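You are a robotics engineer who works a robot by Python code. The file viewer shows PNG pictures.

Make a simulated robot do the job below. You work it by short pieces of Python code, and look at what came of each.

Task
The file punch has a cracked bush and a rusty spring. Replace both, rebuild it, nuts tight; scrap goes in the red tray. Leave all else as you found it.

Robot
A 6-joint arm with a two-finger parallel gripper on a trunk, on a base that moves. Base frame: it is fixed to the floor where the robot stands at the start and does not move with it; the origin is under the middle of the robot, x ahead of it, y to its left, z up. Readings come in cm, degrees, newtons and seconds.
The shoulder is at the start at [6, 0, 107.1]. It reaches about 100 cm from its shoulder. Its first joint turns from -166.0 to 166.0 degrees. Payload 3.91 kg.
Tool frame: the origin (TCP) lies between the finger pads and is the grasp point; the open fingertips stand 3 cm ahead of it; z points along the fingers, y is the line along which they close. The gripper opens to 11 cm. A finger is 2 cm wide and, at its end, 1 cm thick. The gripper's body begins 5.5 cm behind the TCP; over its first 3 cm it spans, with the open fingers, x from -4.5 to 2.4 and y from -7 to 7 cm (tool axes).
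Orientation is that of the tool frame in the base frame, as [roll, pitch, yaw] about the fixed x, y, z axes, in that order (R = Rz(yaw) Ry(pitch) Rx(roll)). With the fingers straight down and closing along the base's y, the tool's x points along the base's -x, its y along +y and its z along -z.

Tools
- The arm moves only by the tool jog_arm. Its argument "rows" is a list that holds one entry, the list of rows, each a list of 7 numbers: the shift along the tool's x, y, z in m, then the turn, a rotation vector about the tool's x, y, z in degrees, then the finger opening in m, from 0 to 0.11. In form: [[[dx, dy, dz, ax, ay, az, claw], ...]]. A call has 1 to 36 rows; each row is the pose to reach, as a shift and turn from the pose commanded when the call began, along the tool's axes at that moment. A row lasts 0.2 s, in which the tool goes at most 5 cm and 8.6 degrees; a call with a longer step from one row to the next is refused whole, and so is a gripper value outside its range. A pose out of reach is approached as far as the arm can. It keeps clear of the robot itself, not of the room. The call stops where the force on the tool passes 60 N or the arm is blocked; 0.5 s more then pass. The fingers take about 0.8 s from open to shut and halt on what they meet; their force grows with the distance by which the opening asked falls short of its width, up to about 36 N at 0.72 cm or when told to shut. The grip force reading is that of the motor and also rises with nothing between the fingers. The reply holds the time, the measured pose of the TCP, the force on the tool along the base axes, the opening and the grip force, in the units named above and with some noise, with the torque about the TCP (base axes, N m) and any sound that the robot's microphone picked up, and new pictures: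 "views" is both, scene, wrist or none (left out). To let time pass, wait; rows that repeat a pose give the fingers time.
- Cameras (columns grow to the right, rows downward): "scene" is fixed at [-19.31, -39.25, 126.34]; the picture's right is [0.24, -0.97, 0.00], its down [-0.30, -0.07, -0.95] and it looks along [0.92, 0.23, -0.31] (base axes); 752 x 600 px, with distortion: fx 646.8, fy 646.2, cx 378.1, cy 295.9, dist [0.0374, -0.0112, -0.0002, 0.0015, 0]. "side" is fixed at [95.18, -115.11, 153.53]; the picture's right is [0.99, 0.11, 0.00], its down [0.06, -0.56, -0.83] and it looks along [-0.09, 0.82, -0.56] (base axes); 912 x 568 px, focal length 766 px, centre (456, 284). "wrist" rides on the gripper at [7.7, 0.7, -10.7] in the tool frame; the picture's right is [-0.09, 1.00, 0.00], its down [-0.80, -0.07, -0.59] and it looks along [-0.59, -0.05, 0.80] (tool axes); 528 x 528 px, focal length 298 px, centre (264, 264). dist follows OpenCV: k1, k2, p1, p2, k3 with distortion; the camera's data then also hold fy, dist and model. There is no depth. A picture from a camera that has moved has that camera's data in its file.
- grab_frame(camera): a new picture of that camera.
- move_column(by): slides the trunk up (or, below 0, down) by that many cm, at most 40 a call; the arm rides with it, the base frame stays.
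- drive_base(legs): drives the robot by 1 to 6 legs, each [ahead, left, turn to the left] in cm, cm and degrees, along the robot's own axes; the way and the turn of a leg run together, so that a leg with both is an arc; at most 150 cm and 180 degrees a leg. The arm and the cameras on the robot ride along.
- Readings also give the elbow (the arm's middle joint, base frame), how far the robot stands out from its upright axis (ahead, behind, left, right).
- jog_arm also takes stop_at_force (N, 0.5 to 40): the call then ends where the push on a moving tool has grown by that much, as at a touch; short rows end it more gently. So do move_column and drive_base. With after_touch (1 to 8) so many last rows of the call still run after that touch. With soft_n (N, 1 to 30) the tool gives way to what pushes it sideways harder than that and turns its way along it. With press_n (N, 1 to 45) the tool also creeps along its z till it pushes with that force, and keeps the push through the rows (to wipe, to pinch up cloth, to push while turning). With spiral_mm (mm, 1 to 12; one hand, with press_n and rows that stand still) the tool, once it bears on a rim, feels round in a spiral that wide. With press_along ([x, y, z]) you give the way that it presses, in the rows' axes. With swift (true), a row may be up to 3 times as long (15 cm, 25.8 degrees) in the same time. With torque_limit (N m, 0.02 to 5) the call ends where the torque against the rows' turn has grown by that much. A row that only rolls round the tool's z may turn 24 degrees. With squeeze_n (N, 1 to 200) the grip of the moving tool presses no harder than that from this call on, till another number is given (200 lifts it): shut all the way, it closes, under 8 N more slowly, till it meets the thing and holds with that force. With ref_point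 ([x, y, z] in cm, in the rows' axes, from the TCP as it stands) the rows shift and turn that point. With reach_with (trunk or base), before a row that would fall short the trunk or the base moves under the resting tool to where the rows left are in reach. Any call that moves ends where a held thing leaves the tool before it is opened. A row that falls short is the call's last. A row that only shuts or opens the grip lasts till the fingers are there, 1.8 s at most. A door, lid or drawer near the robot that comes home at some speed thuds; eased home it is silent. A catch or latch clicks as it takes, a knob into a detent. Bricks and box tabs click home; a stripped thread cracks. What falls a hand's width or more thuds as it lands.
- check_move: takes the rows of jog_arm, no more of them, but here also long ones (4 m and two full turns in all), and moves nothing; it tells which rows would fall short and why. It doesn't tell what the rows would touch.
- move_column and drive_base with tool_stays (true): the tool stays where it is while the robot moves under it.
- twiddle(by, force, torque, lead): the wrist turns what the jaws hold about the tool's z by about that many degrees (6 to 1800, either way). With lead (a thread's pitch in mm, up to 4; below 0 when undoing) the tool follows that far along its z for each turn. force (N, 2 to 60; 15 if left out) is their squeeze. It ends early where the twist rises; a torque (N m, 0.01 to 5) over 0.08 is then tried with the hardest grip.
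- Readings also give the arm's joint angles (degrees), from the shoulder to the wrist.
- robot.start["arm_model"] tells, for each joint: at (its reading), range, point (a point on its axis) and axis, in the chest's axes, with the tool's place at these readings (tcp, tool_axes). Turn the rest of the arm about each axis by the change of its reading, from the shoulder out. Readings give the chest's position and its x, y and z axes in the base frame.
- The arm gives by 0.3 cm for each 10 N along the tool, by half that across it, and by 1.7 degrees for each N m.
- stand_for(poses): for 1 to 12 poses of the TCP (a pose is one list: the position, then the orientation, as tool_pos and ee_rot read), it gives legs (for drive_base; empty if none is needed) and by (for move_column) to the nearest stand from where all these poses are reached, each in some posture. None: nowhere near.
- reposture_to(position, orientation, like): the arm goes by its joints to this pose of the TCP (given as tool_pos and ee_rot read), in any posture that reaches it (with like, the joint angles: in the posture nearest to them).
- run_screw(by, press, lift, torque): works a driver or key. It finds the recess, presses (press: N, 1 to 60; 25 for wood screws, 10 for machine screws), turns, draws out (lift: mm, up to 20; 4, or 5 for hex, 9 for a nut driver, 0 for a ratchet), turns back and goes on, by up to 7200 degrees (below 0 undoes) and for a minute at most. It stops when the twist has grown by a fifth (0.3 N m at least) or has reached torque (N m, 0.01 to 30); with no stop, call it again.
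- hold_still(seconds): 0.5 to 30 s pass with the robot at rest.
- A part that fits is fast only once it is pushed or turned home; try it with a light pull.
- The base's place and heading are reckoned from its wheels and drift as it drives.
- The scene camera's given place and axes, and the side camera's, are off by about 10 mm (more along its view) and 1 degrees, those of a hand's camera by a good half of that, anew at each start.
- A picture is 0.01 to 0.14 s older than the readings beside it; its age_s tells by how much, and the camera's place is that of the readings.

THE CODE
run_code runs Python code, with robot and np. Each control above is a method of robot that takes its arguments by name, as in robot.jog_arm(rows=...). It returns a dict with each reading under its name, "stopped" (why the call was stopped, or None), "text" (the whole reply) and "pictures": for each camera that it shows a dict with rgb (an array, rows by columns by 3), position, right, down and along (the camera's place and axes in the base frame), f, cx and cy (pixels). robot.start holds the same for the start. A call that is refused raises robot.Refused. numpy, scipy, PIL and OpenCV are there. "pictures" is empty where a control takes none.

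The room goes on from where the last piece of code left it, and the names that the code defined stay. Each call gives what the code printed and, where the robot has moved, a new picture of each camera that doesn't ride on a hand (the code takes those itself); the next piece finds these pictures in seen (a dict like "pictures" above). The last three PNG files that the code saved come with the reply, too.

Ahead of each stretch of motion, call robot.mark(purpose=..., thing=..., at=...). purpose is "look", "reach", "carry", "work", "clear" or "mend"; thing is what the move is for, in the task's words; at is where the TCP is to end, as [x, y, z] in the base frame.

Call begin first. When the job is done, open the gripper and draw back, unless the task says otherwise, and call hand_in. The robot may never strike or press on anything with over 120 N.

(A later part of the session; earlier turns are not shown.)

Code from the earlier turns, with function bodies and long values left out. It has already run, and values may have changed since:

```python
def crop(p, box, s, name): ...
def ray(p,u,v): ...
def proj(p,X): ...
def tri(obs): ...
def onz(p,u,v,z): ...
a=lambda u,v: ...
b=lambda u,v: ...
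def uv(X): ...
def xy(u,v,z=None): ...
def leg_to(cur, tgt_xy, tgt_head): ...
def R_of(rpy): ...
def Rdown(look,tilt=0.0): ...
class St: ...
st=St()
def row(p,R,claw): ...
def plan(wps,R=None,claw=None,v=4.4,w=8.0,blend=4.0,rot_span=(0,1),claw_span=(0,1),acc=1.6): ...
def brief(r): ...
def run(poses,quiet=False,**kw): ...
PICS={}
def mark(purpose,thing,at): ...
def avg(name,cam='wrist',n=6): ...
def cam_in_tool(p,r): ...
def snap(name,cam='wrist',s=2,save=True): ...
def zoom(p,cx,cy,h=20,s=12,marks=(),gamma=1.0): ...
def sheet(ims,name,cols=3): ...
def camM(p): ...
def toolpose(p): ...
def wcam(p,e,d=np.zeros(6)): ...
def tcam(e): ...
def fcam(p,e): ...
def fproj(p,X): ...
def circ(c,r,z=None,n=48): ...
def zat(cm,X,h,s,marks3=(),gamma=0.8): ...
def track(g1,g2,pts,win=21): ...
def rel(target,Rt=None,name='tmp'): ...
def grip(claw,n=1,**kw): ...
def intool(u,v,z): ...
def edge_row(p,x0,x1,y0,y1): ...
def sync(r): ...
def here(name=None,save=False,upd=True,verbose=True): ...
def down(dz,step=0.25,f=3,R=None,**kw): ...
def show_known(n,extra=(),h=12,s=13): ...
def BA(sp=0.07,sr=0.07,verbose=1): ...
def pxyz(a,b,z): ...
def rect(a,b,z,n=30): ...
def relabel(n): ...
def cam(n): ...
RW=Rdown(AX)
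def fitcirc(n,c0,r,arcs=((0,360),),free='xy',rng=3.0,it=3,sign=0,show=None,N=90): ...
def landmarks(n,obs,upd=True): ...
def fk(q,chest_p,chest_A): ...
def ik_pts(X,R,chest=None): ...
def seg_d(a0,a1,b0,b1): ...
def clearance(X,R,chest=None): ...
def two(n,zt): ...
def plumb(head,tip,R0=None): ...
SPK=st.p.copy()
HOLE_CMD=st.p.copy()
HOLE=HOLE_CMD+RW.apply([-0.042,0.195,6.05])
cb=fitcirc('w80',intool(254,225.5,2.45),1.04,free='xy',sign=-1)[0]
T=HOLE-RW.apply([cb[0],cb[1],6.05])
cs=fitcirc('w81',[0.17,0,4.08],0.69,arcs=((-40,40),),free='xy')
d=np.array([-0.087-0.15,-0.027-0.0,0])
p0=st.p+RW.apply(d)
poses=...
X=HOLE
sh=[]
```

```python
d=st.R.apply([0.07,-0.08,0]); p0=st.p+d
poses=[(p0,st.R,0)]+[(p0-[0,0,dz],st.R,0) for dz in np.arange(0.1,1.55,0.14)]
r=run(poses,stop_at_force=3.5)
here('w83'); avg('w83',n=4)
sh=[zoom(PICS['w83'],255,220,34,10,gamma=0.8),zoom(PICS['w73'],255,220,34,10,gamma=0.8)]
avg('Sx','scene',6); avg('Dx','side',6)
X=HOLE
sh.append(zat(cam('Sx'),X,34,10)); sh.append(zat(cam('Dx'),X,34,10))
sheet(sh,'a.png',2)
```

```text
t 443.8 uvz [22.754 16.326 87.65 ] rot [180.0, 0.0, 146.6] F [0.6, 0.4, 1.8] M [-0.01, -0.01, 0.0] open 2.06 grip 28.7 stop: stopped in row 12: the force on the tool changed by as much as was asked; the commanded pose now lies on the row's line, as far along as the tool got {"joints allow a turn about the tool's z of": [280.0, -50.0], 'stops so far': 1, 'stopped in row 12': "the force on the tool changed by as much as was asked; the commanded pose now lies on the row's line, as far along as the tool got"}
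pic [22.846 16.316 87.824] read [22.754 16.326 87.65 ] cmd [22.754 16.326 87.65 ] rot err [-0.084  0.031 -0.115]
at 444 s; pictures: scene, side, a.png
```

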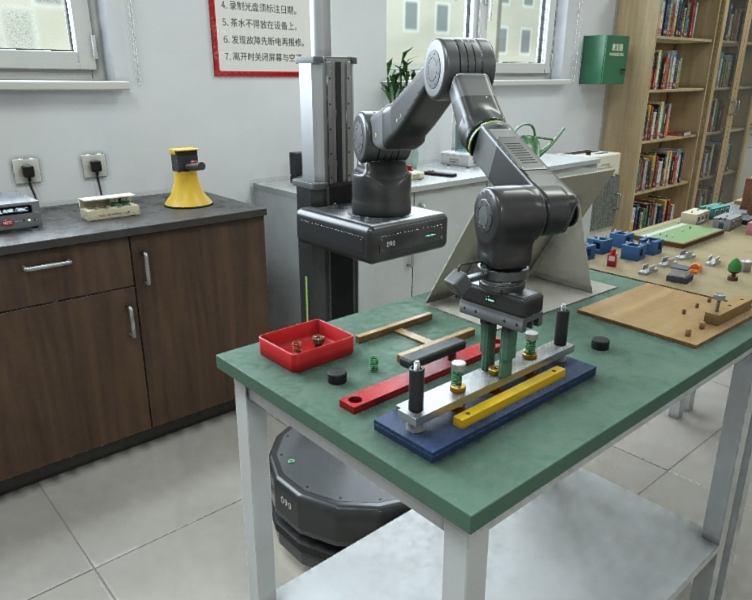

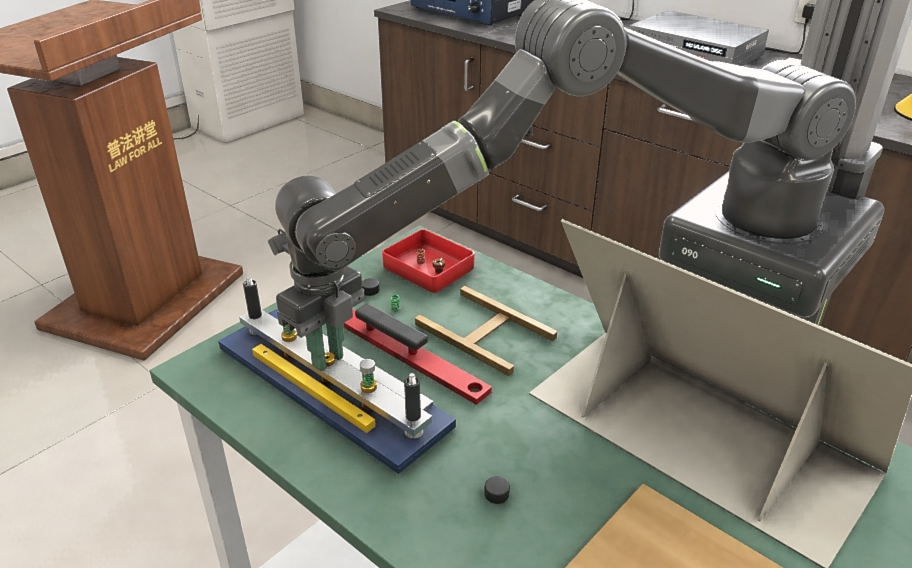

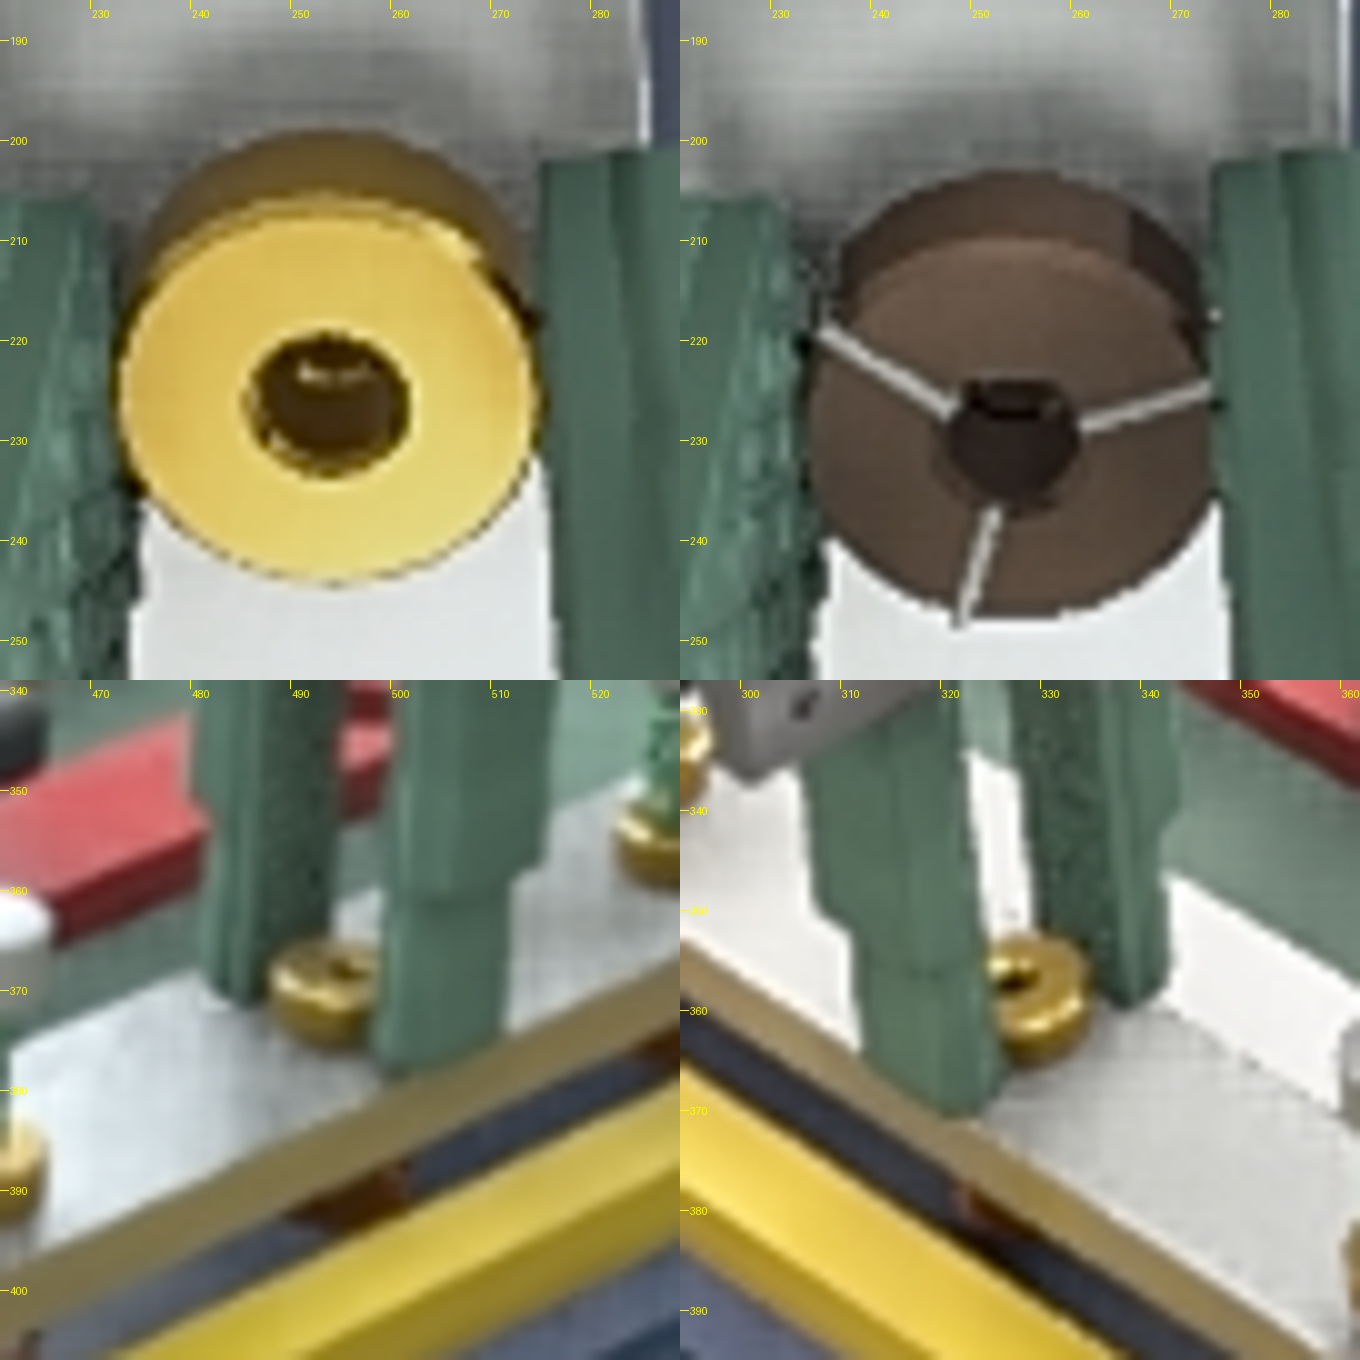

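```python
mark('clear','new bush',st.p+[0,0,5])
r=grip(3.6)
here('w84'); avg('w84',n=4)
sh=[zoom(PICS['w83'],255,220,34,10,gamma=0.8),zoom(PICS['w84'],255,220,34,10,gamma=0.8)]
cb=fitcirc('w84',intool(254,225.5,2.3),1.035,free='xy',sign=-1); print(cb, fitcirc('w83',intool(254,225.5,2.3),1.035,free='xy',sign=-1))
BUSH2=st.p+st.R.apply(cb[0]); print('bush top',uv(BUSH2))
print('SPK',uv(SPK))
for n in ('w64','w65','w66','w67','w68','w69','w70'):
    print(n,uv(toolpose(PICS[n])[0]))
sh+= [zoom(PICS[n],255,220,56,6,gamma=0.8) for n in ('w65','w66','w68','w69')]
sheet(sh,'a.png',2)
```

```text
t 444.6 uvz [22.705 16.256 87.66 ] rot [180.0, 0.0, 146.6] F [-0.4, 0.1, -0.7] M [0.03, -0.03, 0.0] open 3.57 grip 0.0 stop: None {'mean force': [-0.09, -0.46, 0.56], "joints allow a turn about the tool's z of": [280.0, -50.0], 'stops so far': 1}
pic [22.886 16.372 87.811] read [22.705 16.256 87.66 ] cmd [22.777 16.324 87.693] rot err [-0.026 -0.06  -0.051]
(array([ 0.193, -0.031,  2.3  ]), 1.035, 0.35440811647148696) (array([ 0.06 , -0.001,  2.3  ]), 1.035, 0.24412796494733002)
bush top [22.592 16.284 85.407]
SPK [15.921 35.76  83.365]
w64 [22.809 16.217 93.211]
w65 [22.667 16.209 88.963]
w66 [22.71  16.247 88.978]
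w67 [22.821 16.172 92.159]
w68 [15.995 35.82  84.363]
w69 [16.046 35.806 83.381]
w70 [16.003 35.808 83.341]
at 445 s; pictures: scene, side
```

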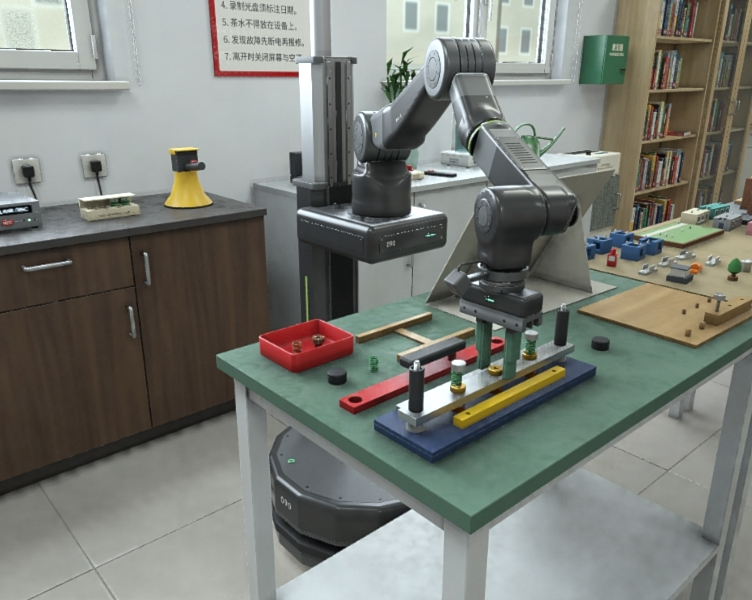

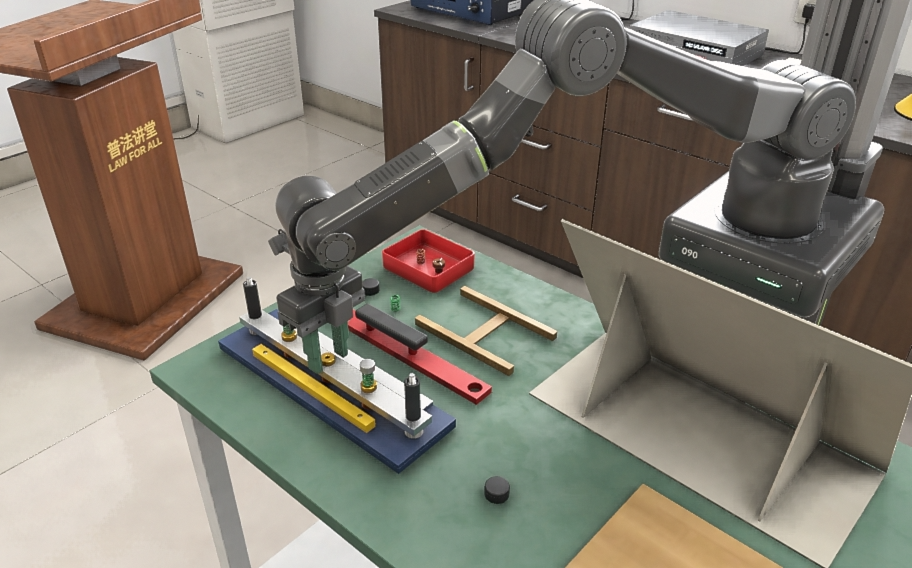

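```python
avg('Sx','scene',6); avg('Dx','side',6)
sheet(sh[:2]+[zat(cam('Sx'),HOLE,56,6),zat(cam('Dx'),HOLE,56,6)],'a.png',2); sheet(sh[2:],'b.png',2)
```

```text
at 445 s; pictures: a.png, b.png
```

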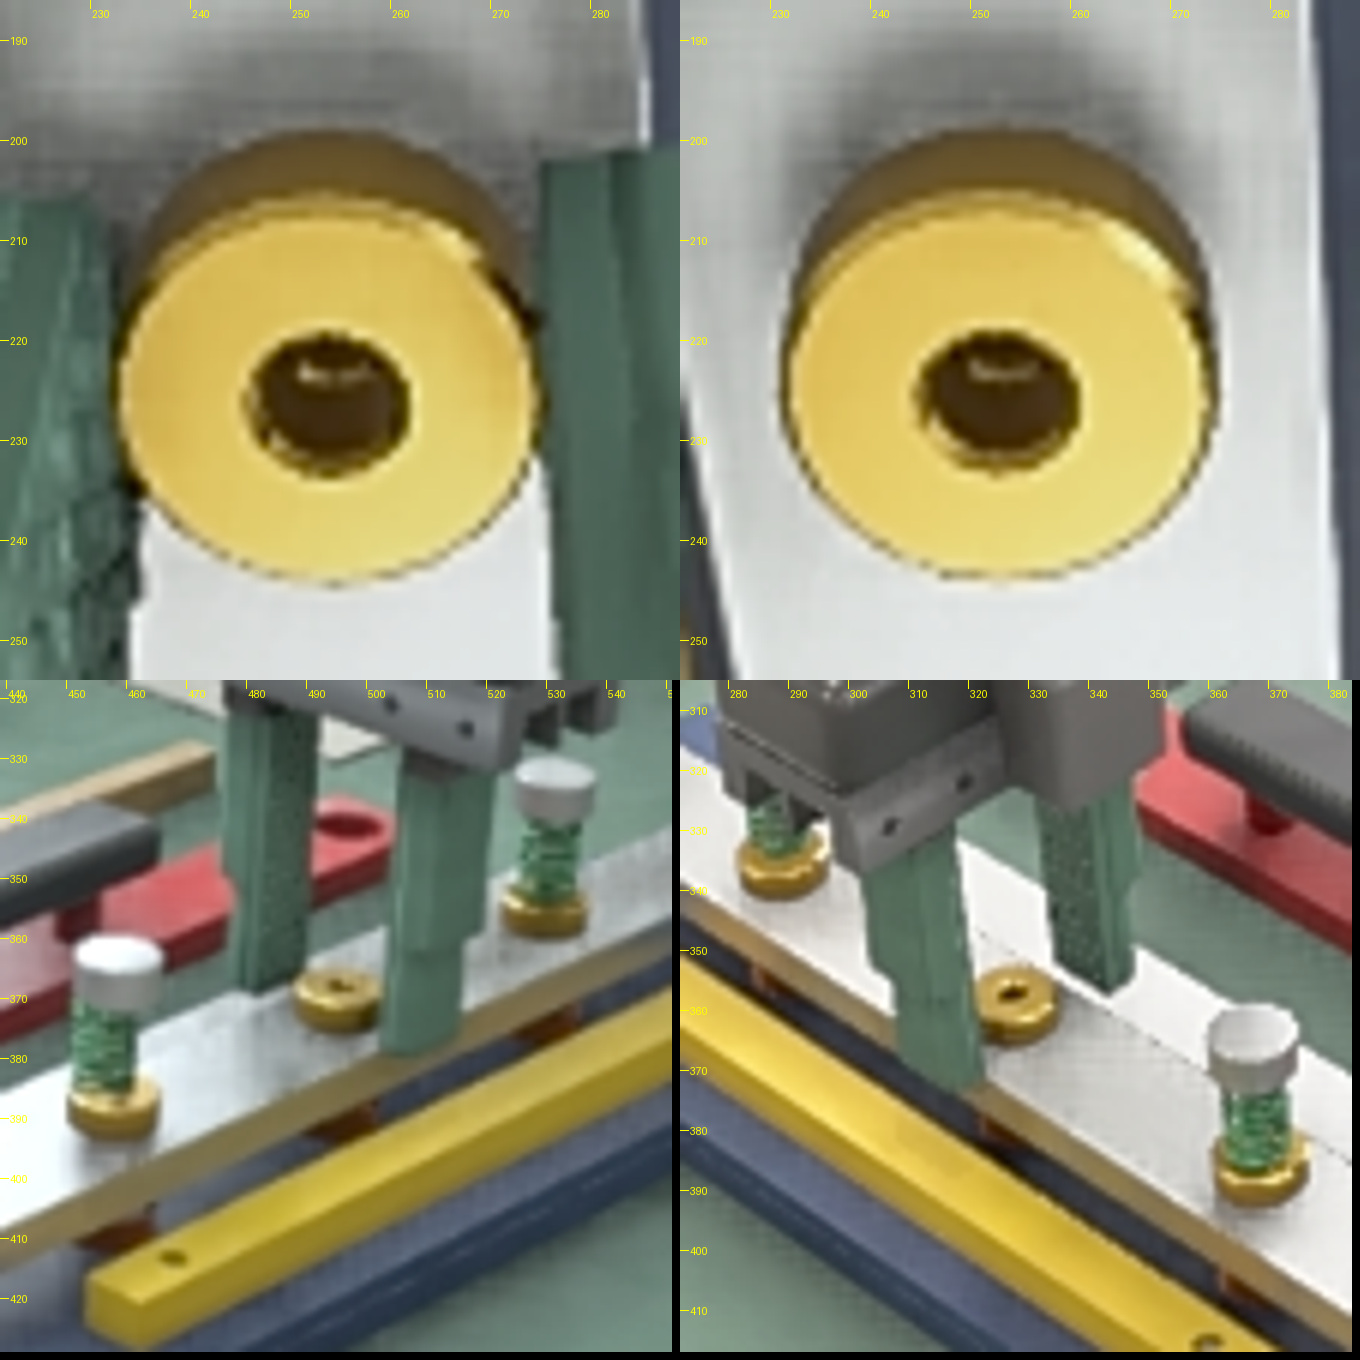

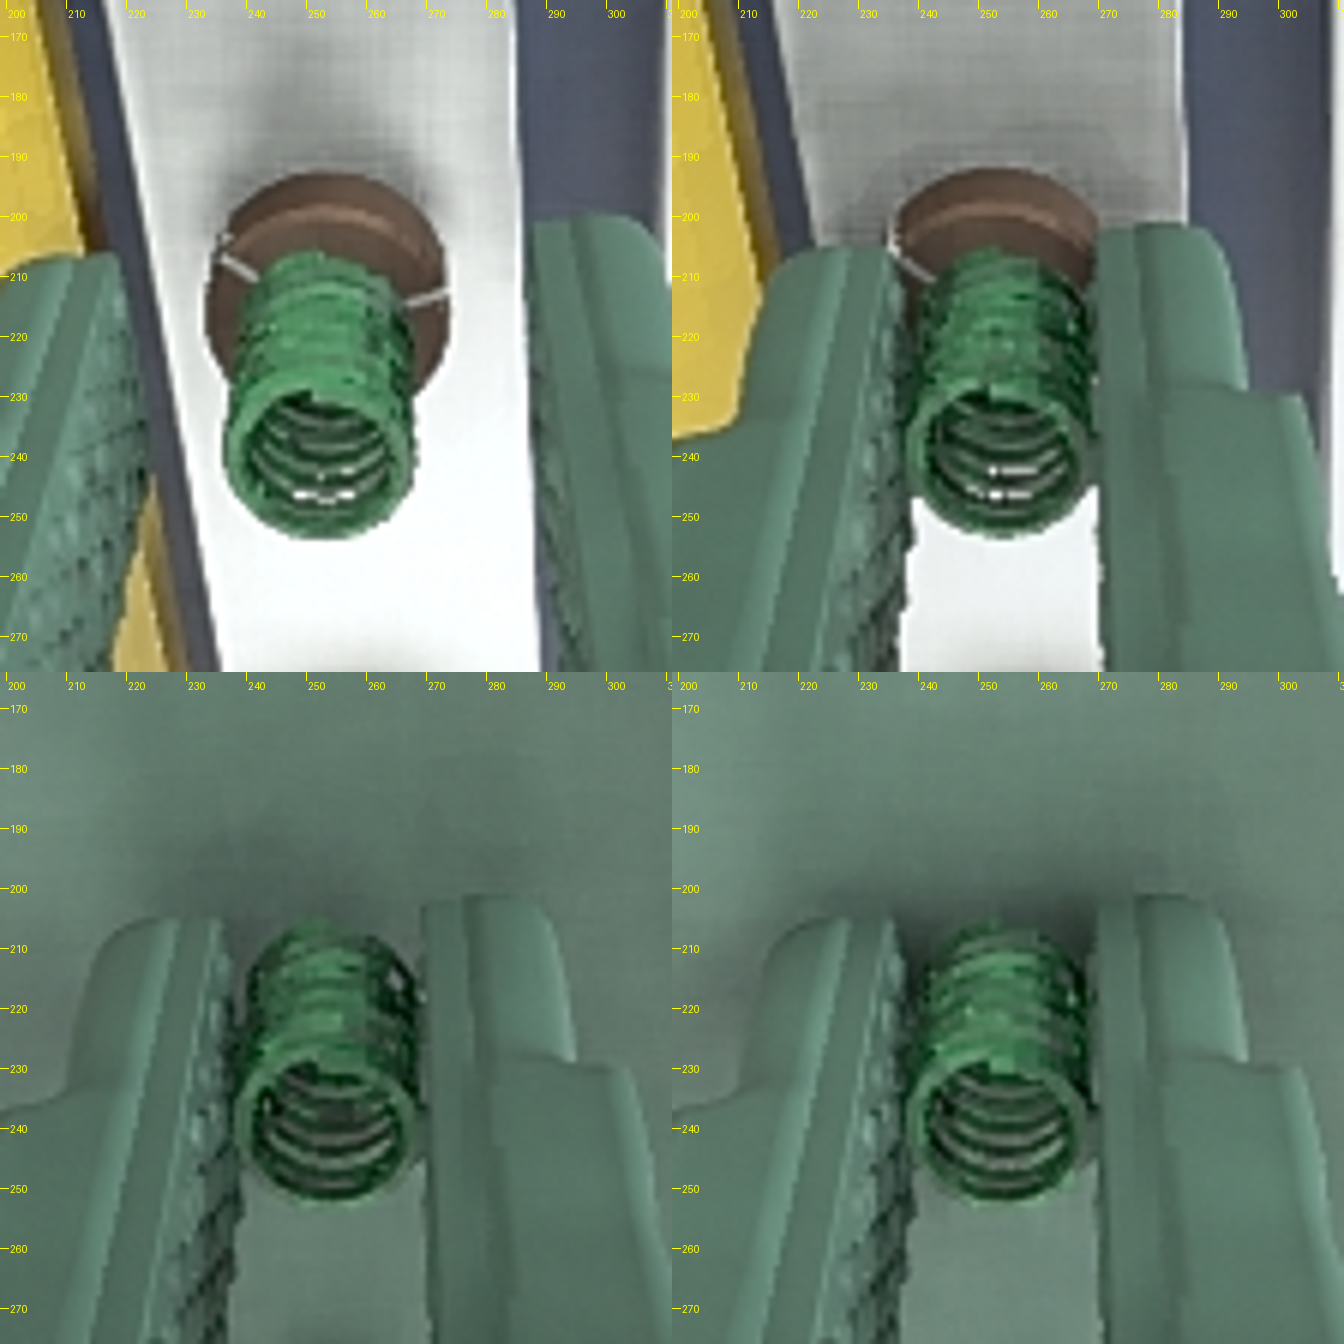

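```python
BUSH2=st.p+st.R.apply(intool(252.6,225.3,2.3)); print(uv(BUSH2))
G=SPK.copy()
poses=plan([st.p+[0,0,6.0],G+[0,0,9.5],G],RW,claw=3.2,blend=[3.5,4.5])
print([tuple(map(float,uv(q[0]).round(1))) for q in poses])
mark('reach','good spring',G)
r=run(poses)
here('w85'); avg('w85',n=4)
sheet([zoom(PICS[n],255,228,42,8,gamma=0.8) for n in ('w85','w70')],'a.png',2)
```

```text
[22.635 16.264 85.407]
[(22.8, 16.3, 88.5), (22.8, 16.3, 90.6), (22.2, 18.0, 93.3), (20.8, 21.8, 93.5), (19.5, 25.7, 93.3), (18.1, 29.5, 93.1), (16.8, 33.3, 92.7), (16.0, 35.6, 89.7), (15.9, 35.8, 86.2), (15.9, 35.8, 84.1), (15.9, 35.8, 83.4)]
t 447.8 uvz [15.869 35.725 83.23 ] rot [180.0, -0.1, 146.6] F [-0.8, 1.1, 0.0] M [0.0, -0.05, -0.01] open 3.28 grip 0.1 stop: None {"joints allow a turn about the tool's z of": [300.0, -40.0], 'stops so far': 1}
pic [15.954 35.778 83.25 ] read [15.869 35.725 83.23 ] cmd [15.921 35.76  83.365] rot err [-0.096  0.081  0.002]
at 448 s; pictures: scene, side, a.png
```

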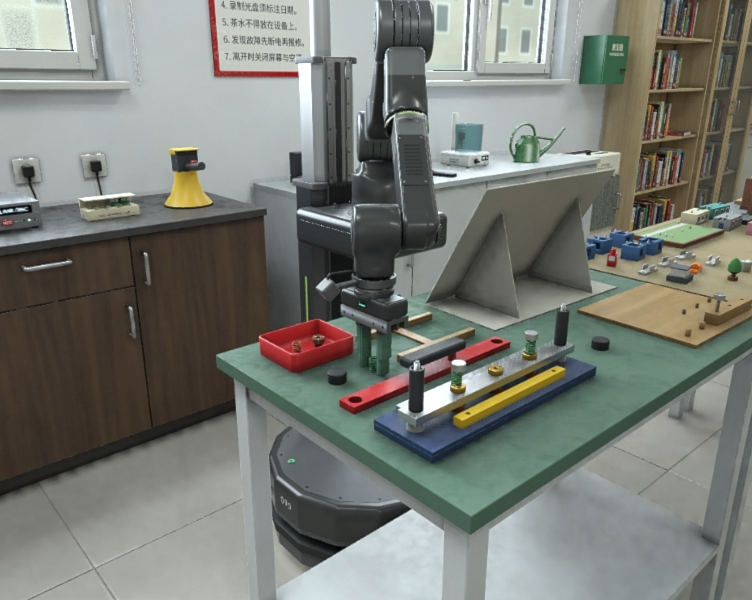

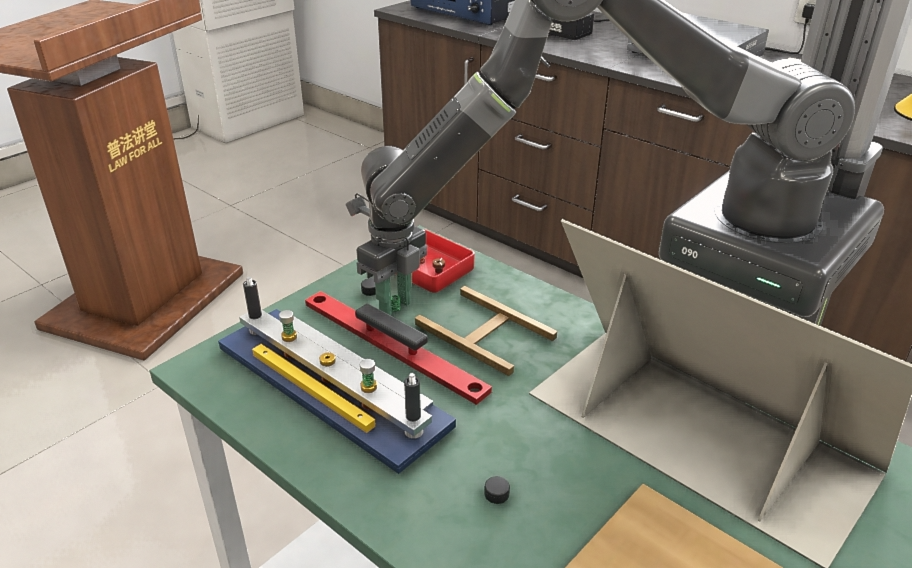

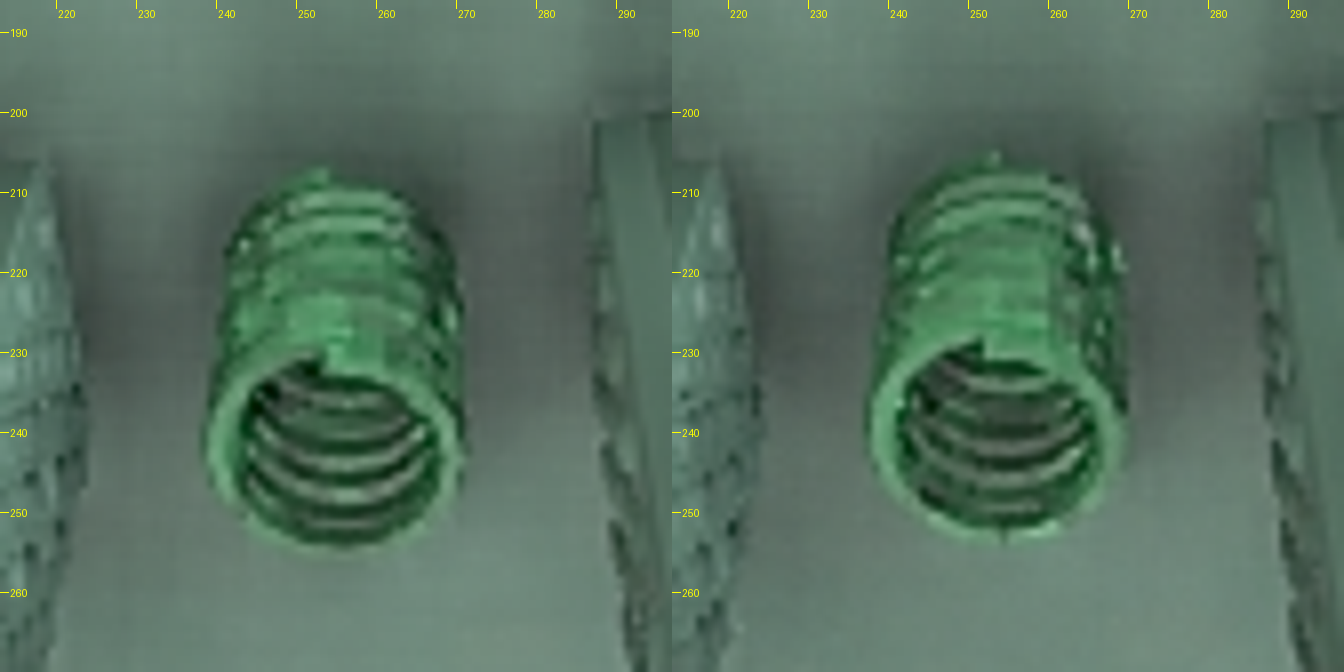

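```python
r=grip(0,squeeze_n=8)
here('w86',upd=False)
T=BUSH2+[0,0,4.0]-RW.apply([-0.03,0,0])
poses=plan([st.p+[0,0,9.5],T+[0,0,4.5],T],RW,blend=[4.5,3.0])
print([tuple(map(float,uv(q[0]).round(1))) for q in poses])
mark('carry','good spring',T-[0,0,0.6])
r=run(poses)
here('w87'); avg('w87',n=4)
avg('Sx','scene',6); avg('Dx','side',6)
sheet([zoom(PICS[n],255,222,42,8,gamma=0.8) for n in ('w86','w87')]+[zat(cam('Sx'),BUSH2,28,12),zat(cam('Dx'),BUSH2,28,12)],'a.png',2)
```

```text
t 449.4 uvz [15.882 35.795 83.25 ] rot [180.0, 0.0, 146.6] F [0.0, 0.3, 0.5] M [-0.03, -0.02, -0.01] open 1.53 grip 10.4 stop: None {'mean force': [-0.17, 0.0, -0.12], "joints allow a turn about the tool's z of": [300.0, -40.0], 'stops so far': 1}
pic [15.965 35.845 83.27 ] read [15.882 35.795 83.25 ] cmd [15.919 35.758 83.334] rot err [-0.075 -0.033 -0.001]
[(15.9, 35.8, 84.2), (15.9, 35.8, 86.6), (16.0, 35.4, 90.5), (17.1, 32.3, 93.0), (18.5, 28.2, 93.3), (19.9, 24.1, 93.5), (21.3, 20.0, 93.7), (22.5, 16.6, 92.6), (22.6, 16.3, 90.3), (22.6, 16.3, 89.4)]
t 451.8 uvz [22.518 16.334 89.37 ] rot [-179.9, 0.0, 146.6] F [-0.1, 0.0, -0.3] M [-0.02, -0.03, -0.01] open 1.52 grip 10.2 stop: None {"joints allow a turn about the tool's z of": [280.0, -50.0], 'stops so far': 1}
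pic [22.679 16.248 89.287] read [22.518 16.334 89.37 ] cmd [22.605 16.263 89.407] rot err [-0.023  0.043  0.087]
at 452 s; pictures: scene, side, a.png
```

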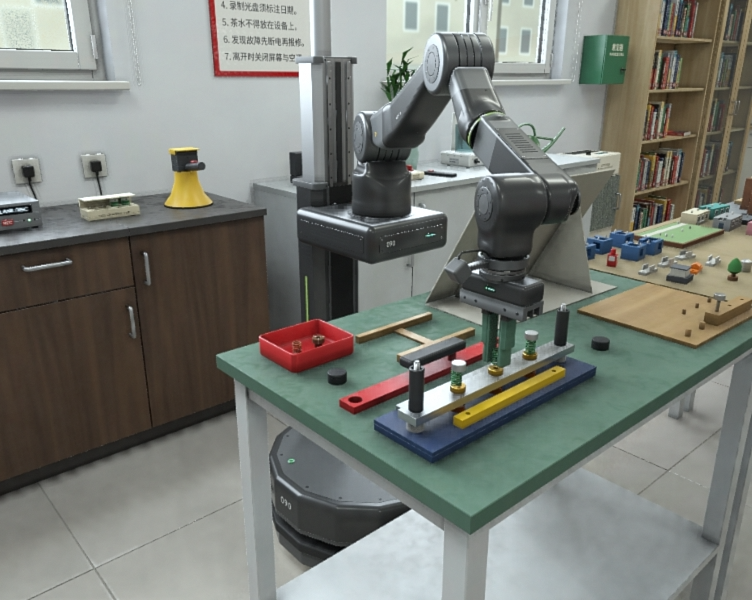

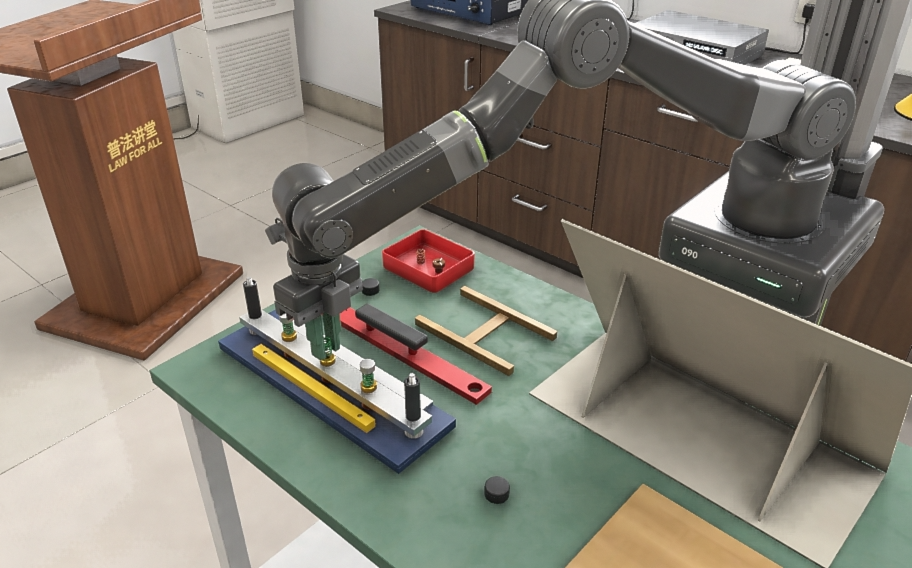

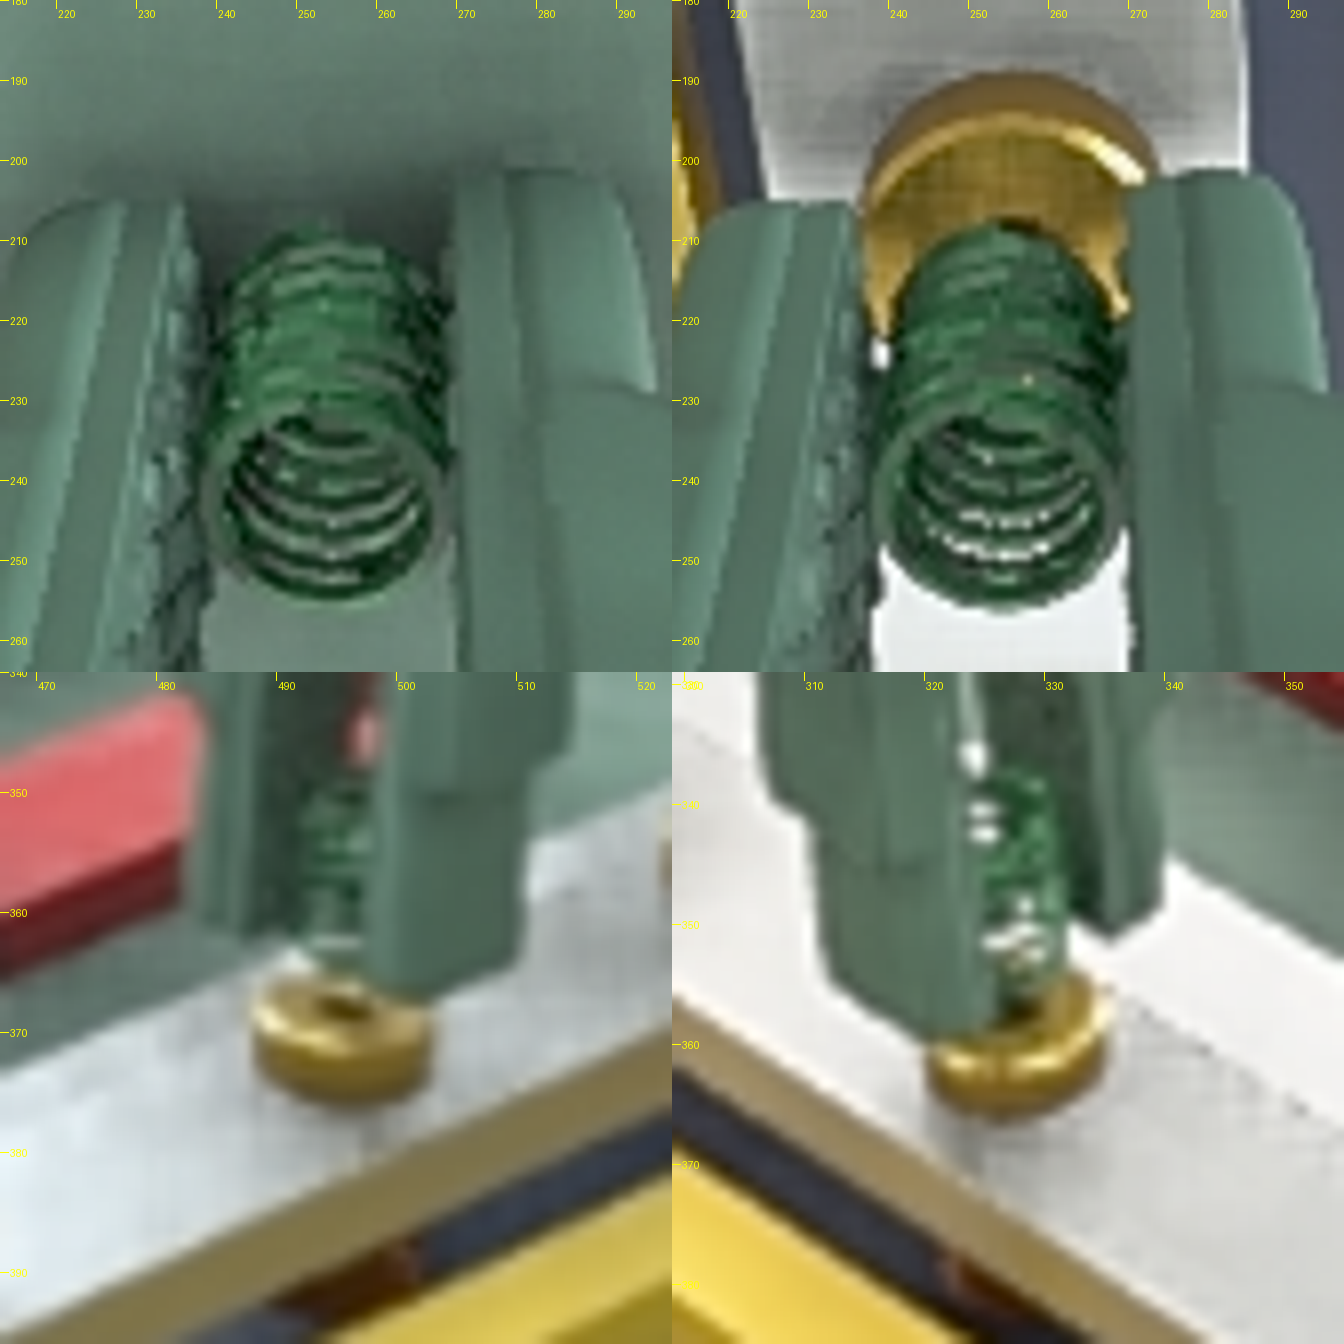

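```python
sh=[]
print('ref w84 underside',fitcirc('w84',[0.14,-0.06,3.05],1.1,arcs=((-70,70),),free='xy',sign=1,show=sh))
for z in (4.65,4.75): print('flange underside',fitcirc('w87',[0,0,z],1.1,arcs=((-55,55),),free='xy',sign=1,show=sh if z==4.65 else None))
print('spring top',fitcirc('w87',[-0.05,0,1.2],0.75,arcs=((130,230),),free='xy',sign=1,show=sh))
print('spring bottom',fitcirc('w87',[0,0,3.25],0.75,arcs=((-70,70),),free='xy',sign=1,show=sh))
print('w66: flange underside',fitcirc('w66',[0,0,4.3],1.07,arcs=((-50,50),),free='xy',sign=1),'spring top',fitcirc('w66',[-0.05,0,1.35],0.75,arcs=((130,230),),free='xy',sign=1))
sheet(sh,'a.png',2)
```

```text
ref w84 underside (array([ 0.116, -0.043,  3.05 ]), 1.1, 0.06860095283123238)
flange underside (array([-0.044,  0.046,  4.65 ]), 1.1, 0.09246978709429374)
flange underside (array([-0.084,  0.039,  4.75 ]), 1.1, 0.09151273719666762)
spring top (array([-0.195,  0.012,  1.2  ]), 0.75, 0.10087538011442984)
spring bottom (array([-0.146, -0.017,  3.25 ]), 0.75, 0.29265549538858904)
w66: flange underside (array([-0.024, -0.098,  4.3  ]), 1.07, 0.08892640829328151) spring top (array([-0.142, -0.003,  1.35 ]), 0.75, 0.16956194333896377)
at 452 s; pictures: a.png
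```

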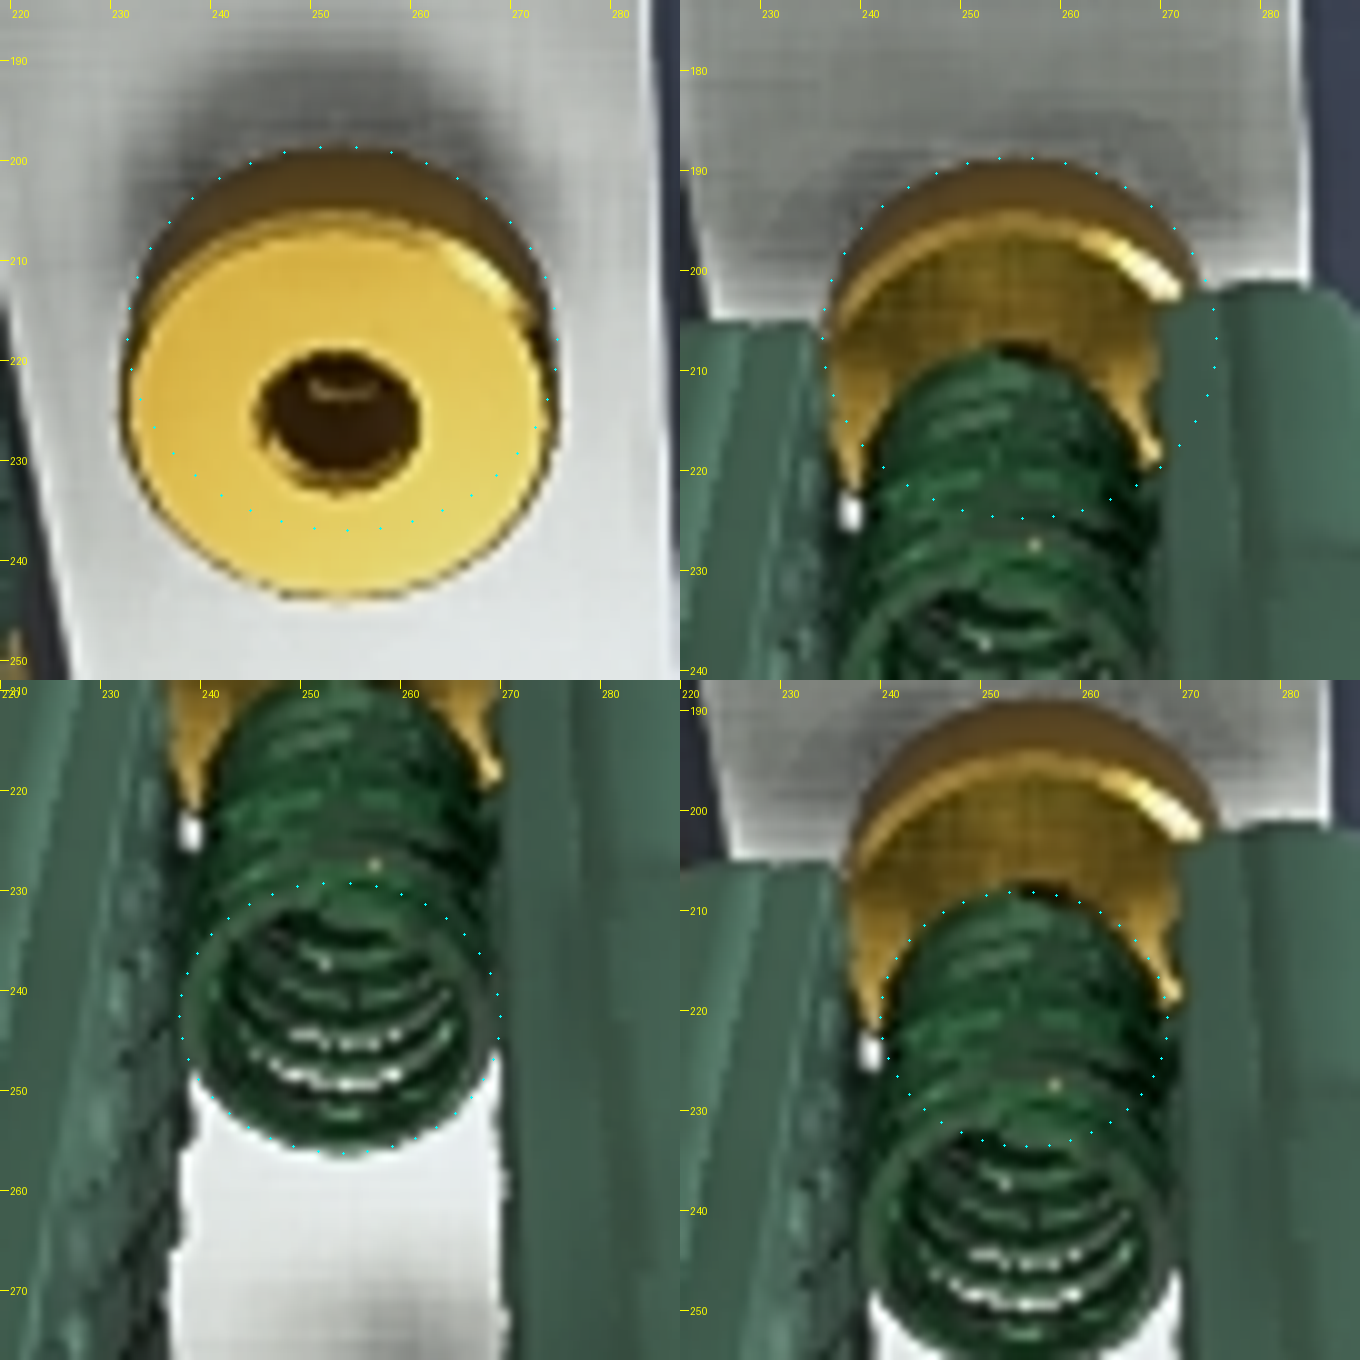

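```python
p0=st.p+RW.apply([0.10,0.05,0])
poses=[(p0-[0,0,dz],RW,0) for dz in np.arange(0.15,1.1,0.13)]
r=run(poses,stop_at_force=2)
here('w88'); avg('w88',n=4)
avg('Sx','scene',6); avg('Dx','side',6)
print('flange underside',fitcirc('w88',[0,0,4.05],1.1,arcs=((-50,50),),free='xy',sign=1))
print('spring bottom',fitcirc('w88',[-0.15,0,3.25],0.75,arcs=((-70,70),),free='xy',sign=1))
sheet([zoom(PICS[n],255,222,42,8,gamma=0.8) for n in ('w66','w88')]+[zat(cam('Sx'),BUSH2,28,12),zat(cam('Dx'),BUSH2,28,12)],'a.png',2)
```

```text
t 453.7 uvz [22.372 16.281 88.73 ] rot [-179.8, 0.0, 146.6] F [0.8, -0.3, 0.3] M [0.01, 0.01, -0.03] open 1.52 grip 10.5 stop: stopped in row 7: the force on the tool changed by as much as was asked; the commanded pose now lies on the row's line, as far along as the tool got {"joints allow a turn about the tool's z of": [280.0, -50.0], 'stops so far': 1, 'stopped in row 7': "the force on the tool changed by as much as was asked; the commanded pose now lies on the row's line, as far along as the tool got"}
pic [22.468 16.127 88.929] read [22.372 16.281 88.73 ] cmd [22.372 16.281 88.73 ] rot err [ 0.067 -0.022 -0.095]
flange underside (array([-0.21 ,  0.048,  4.05 ]), 1.1, 0.09989348199534254)
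spring bottom (array([ 0.054, -0.043,  3.25 ]), 0.75, 0.3077561061112471)
at 454 s; pictures: scene, side, a.png
```

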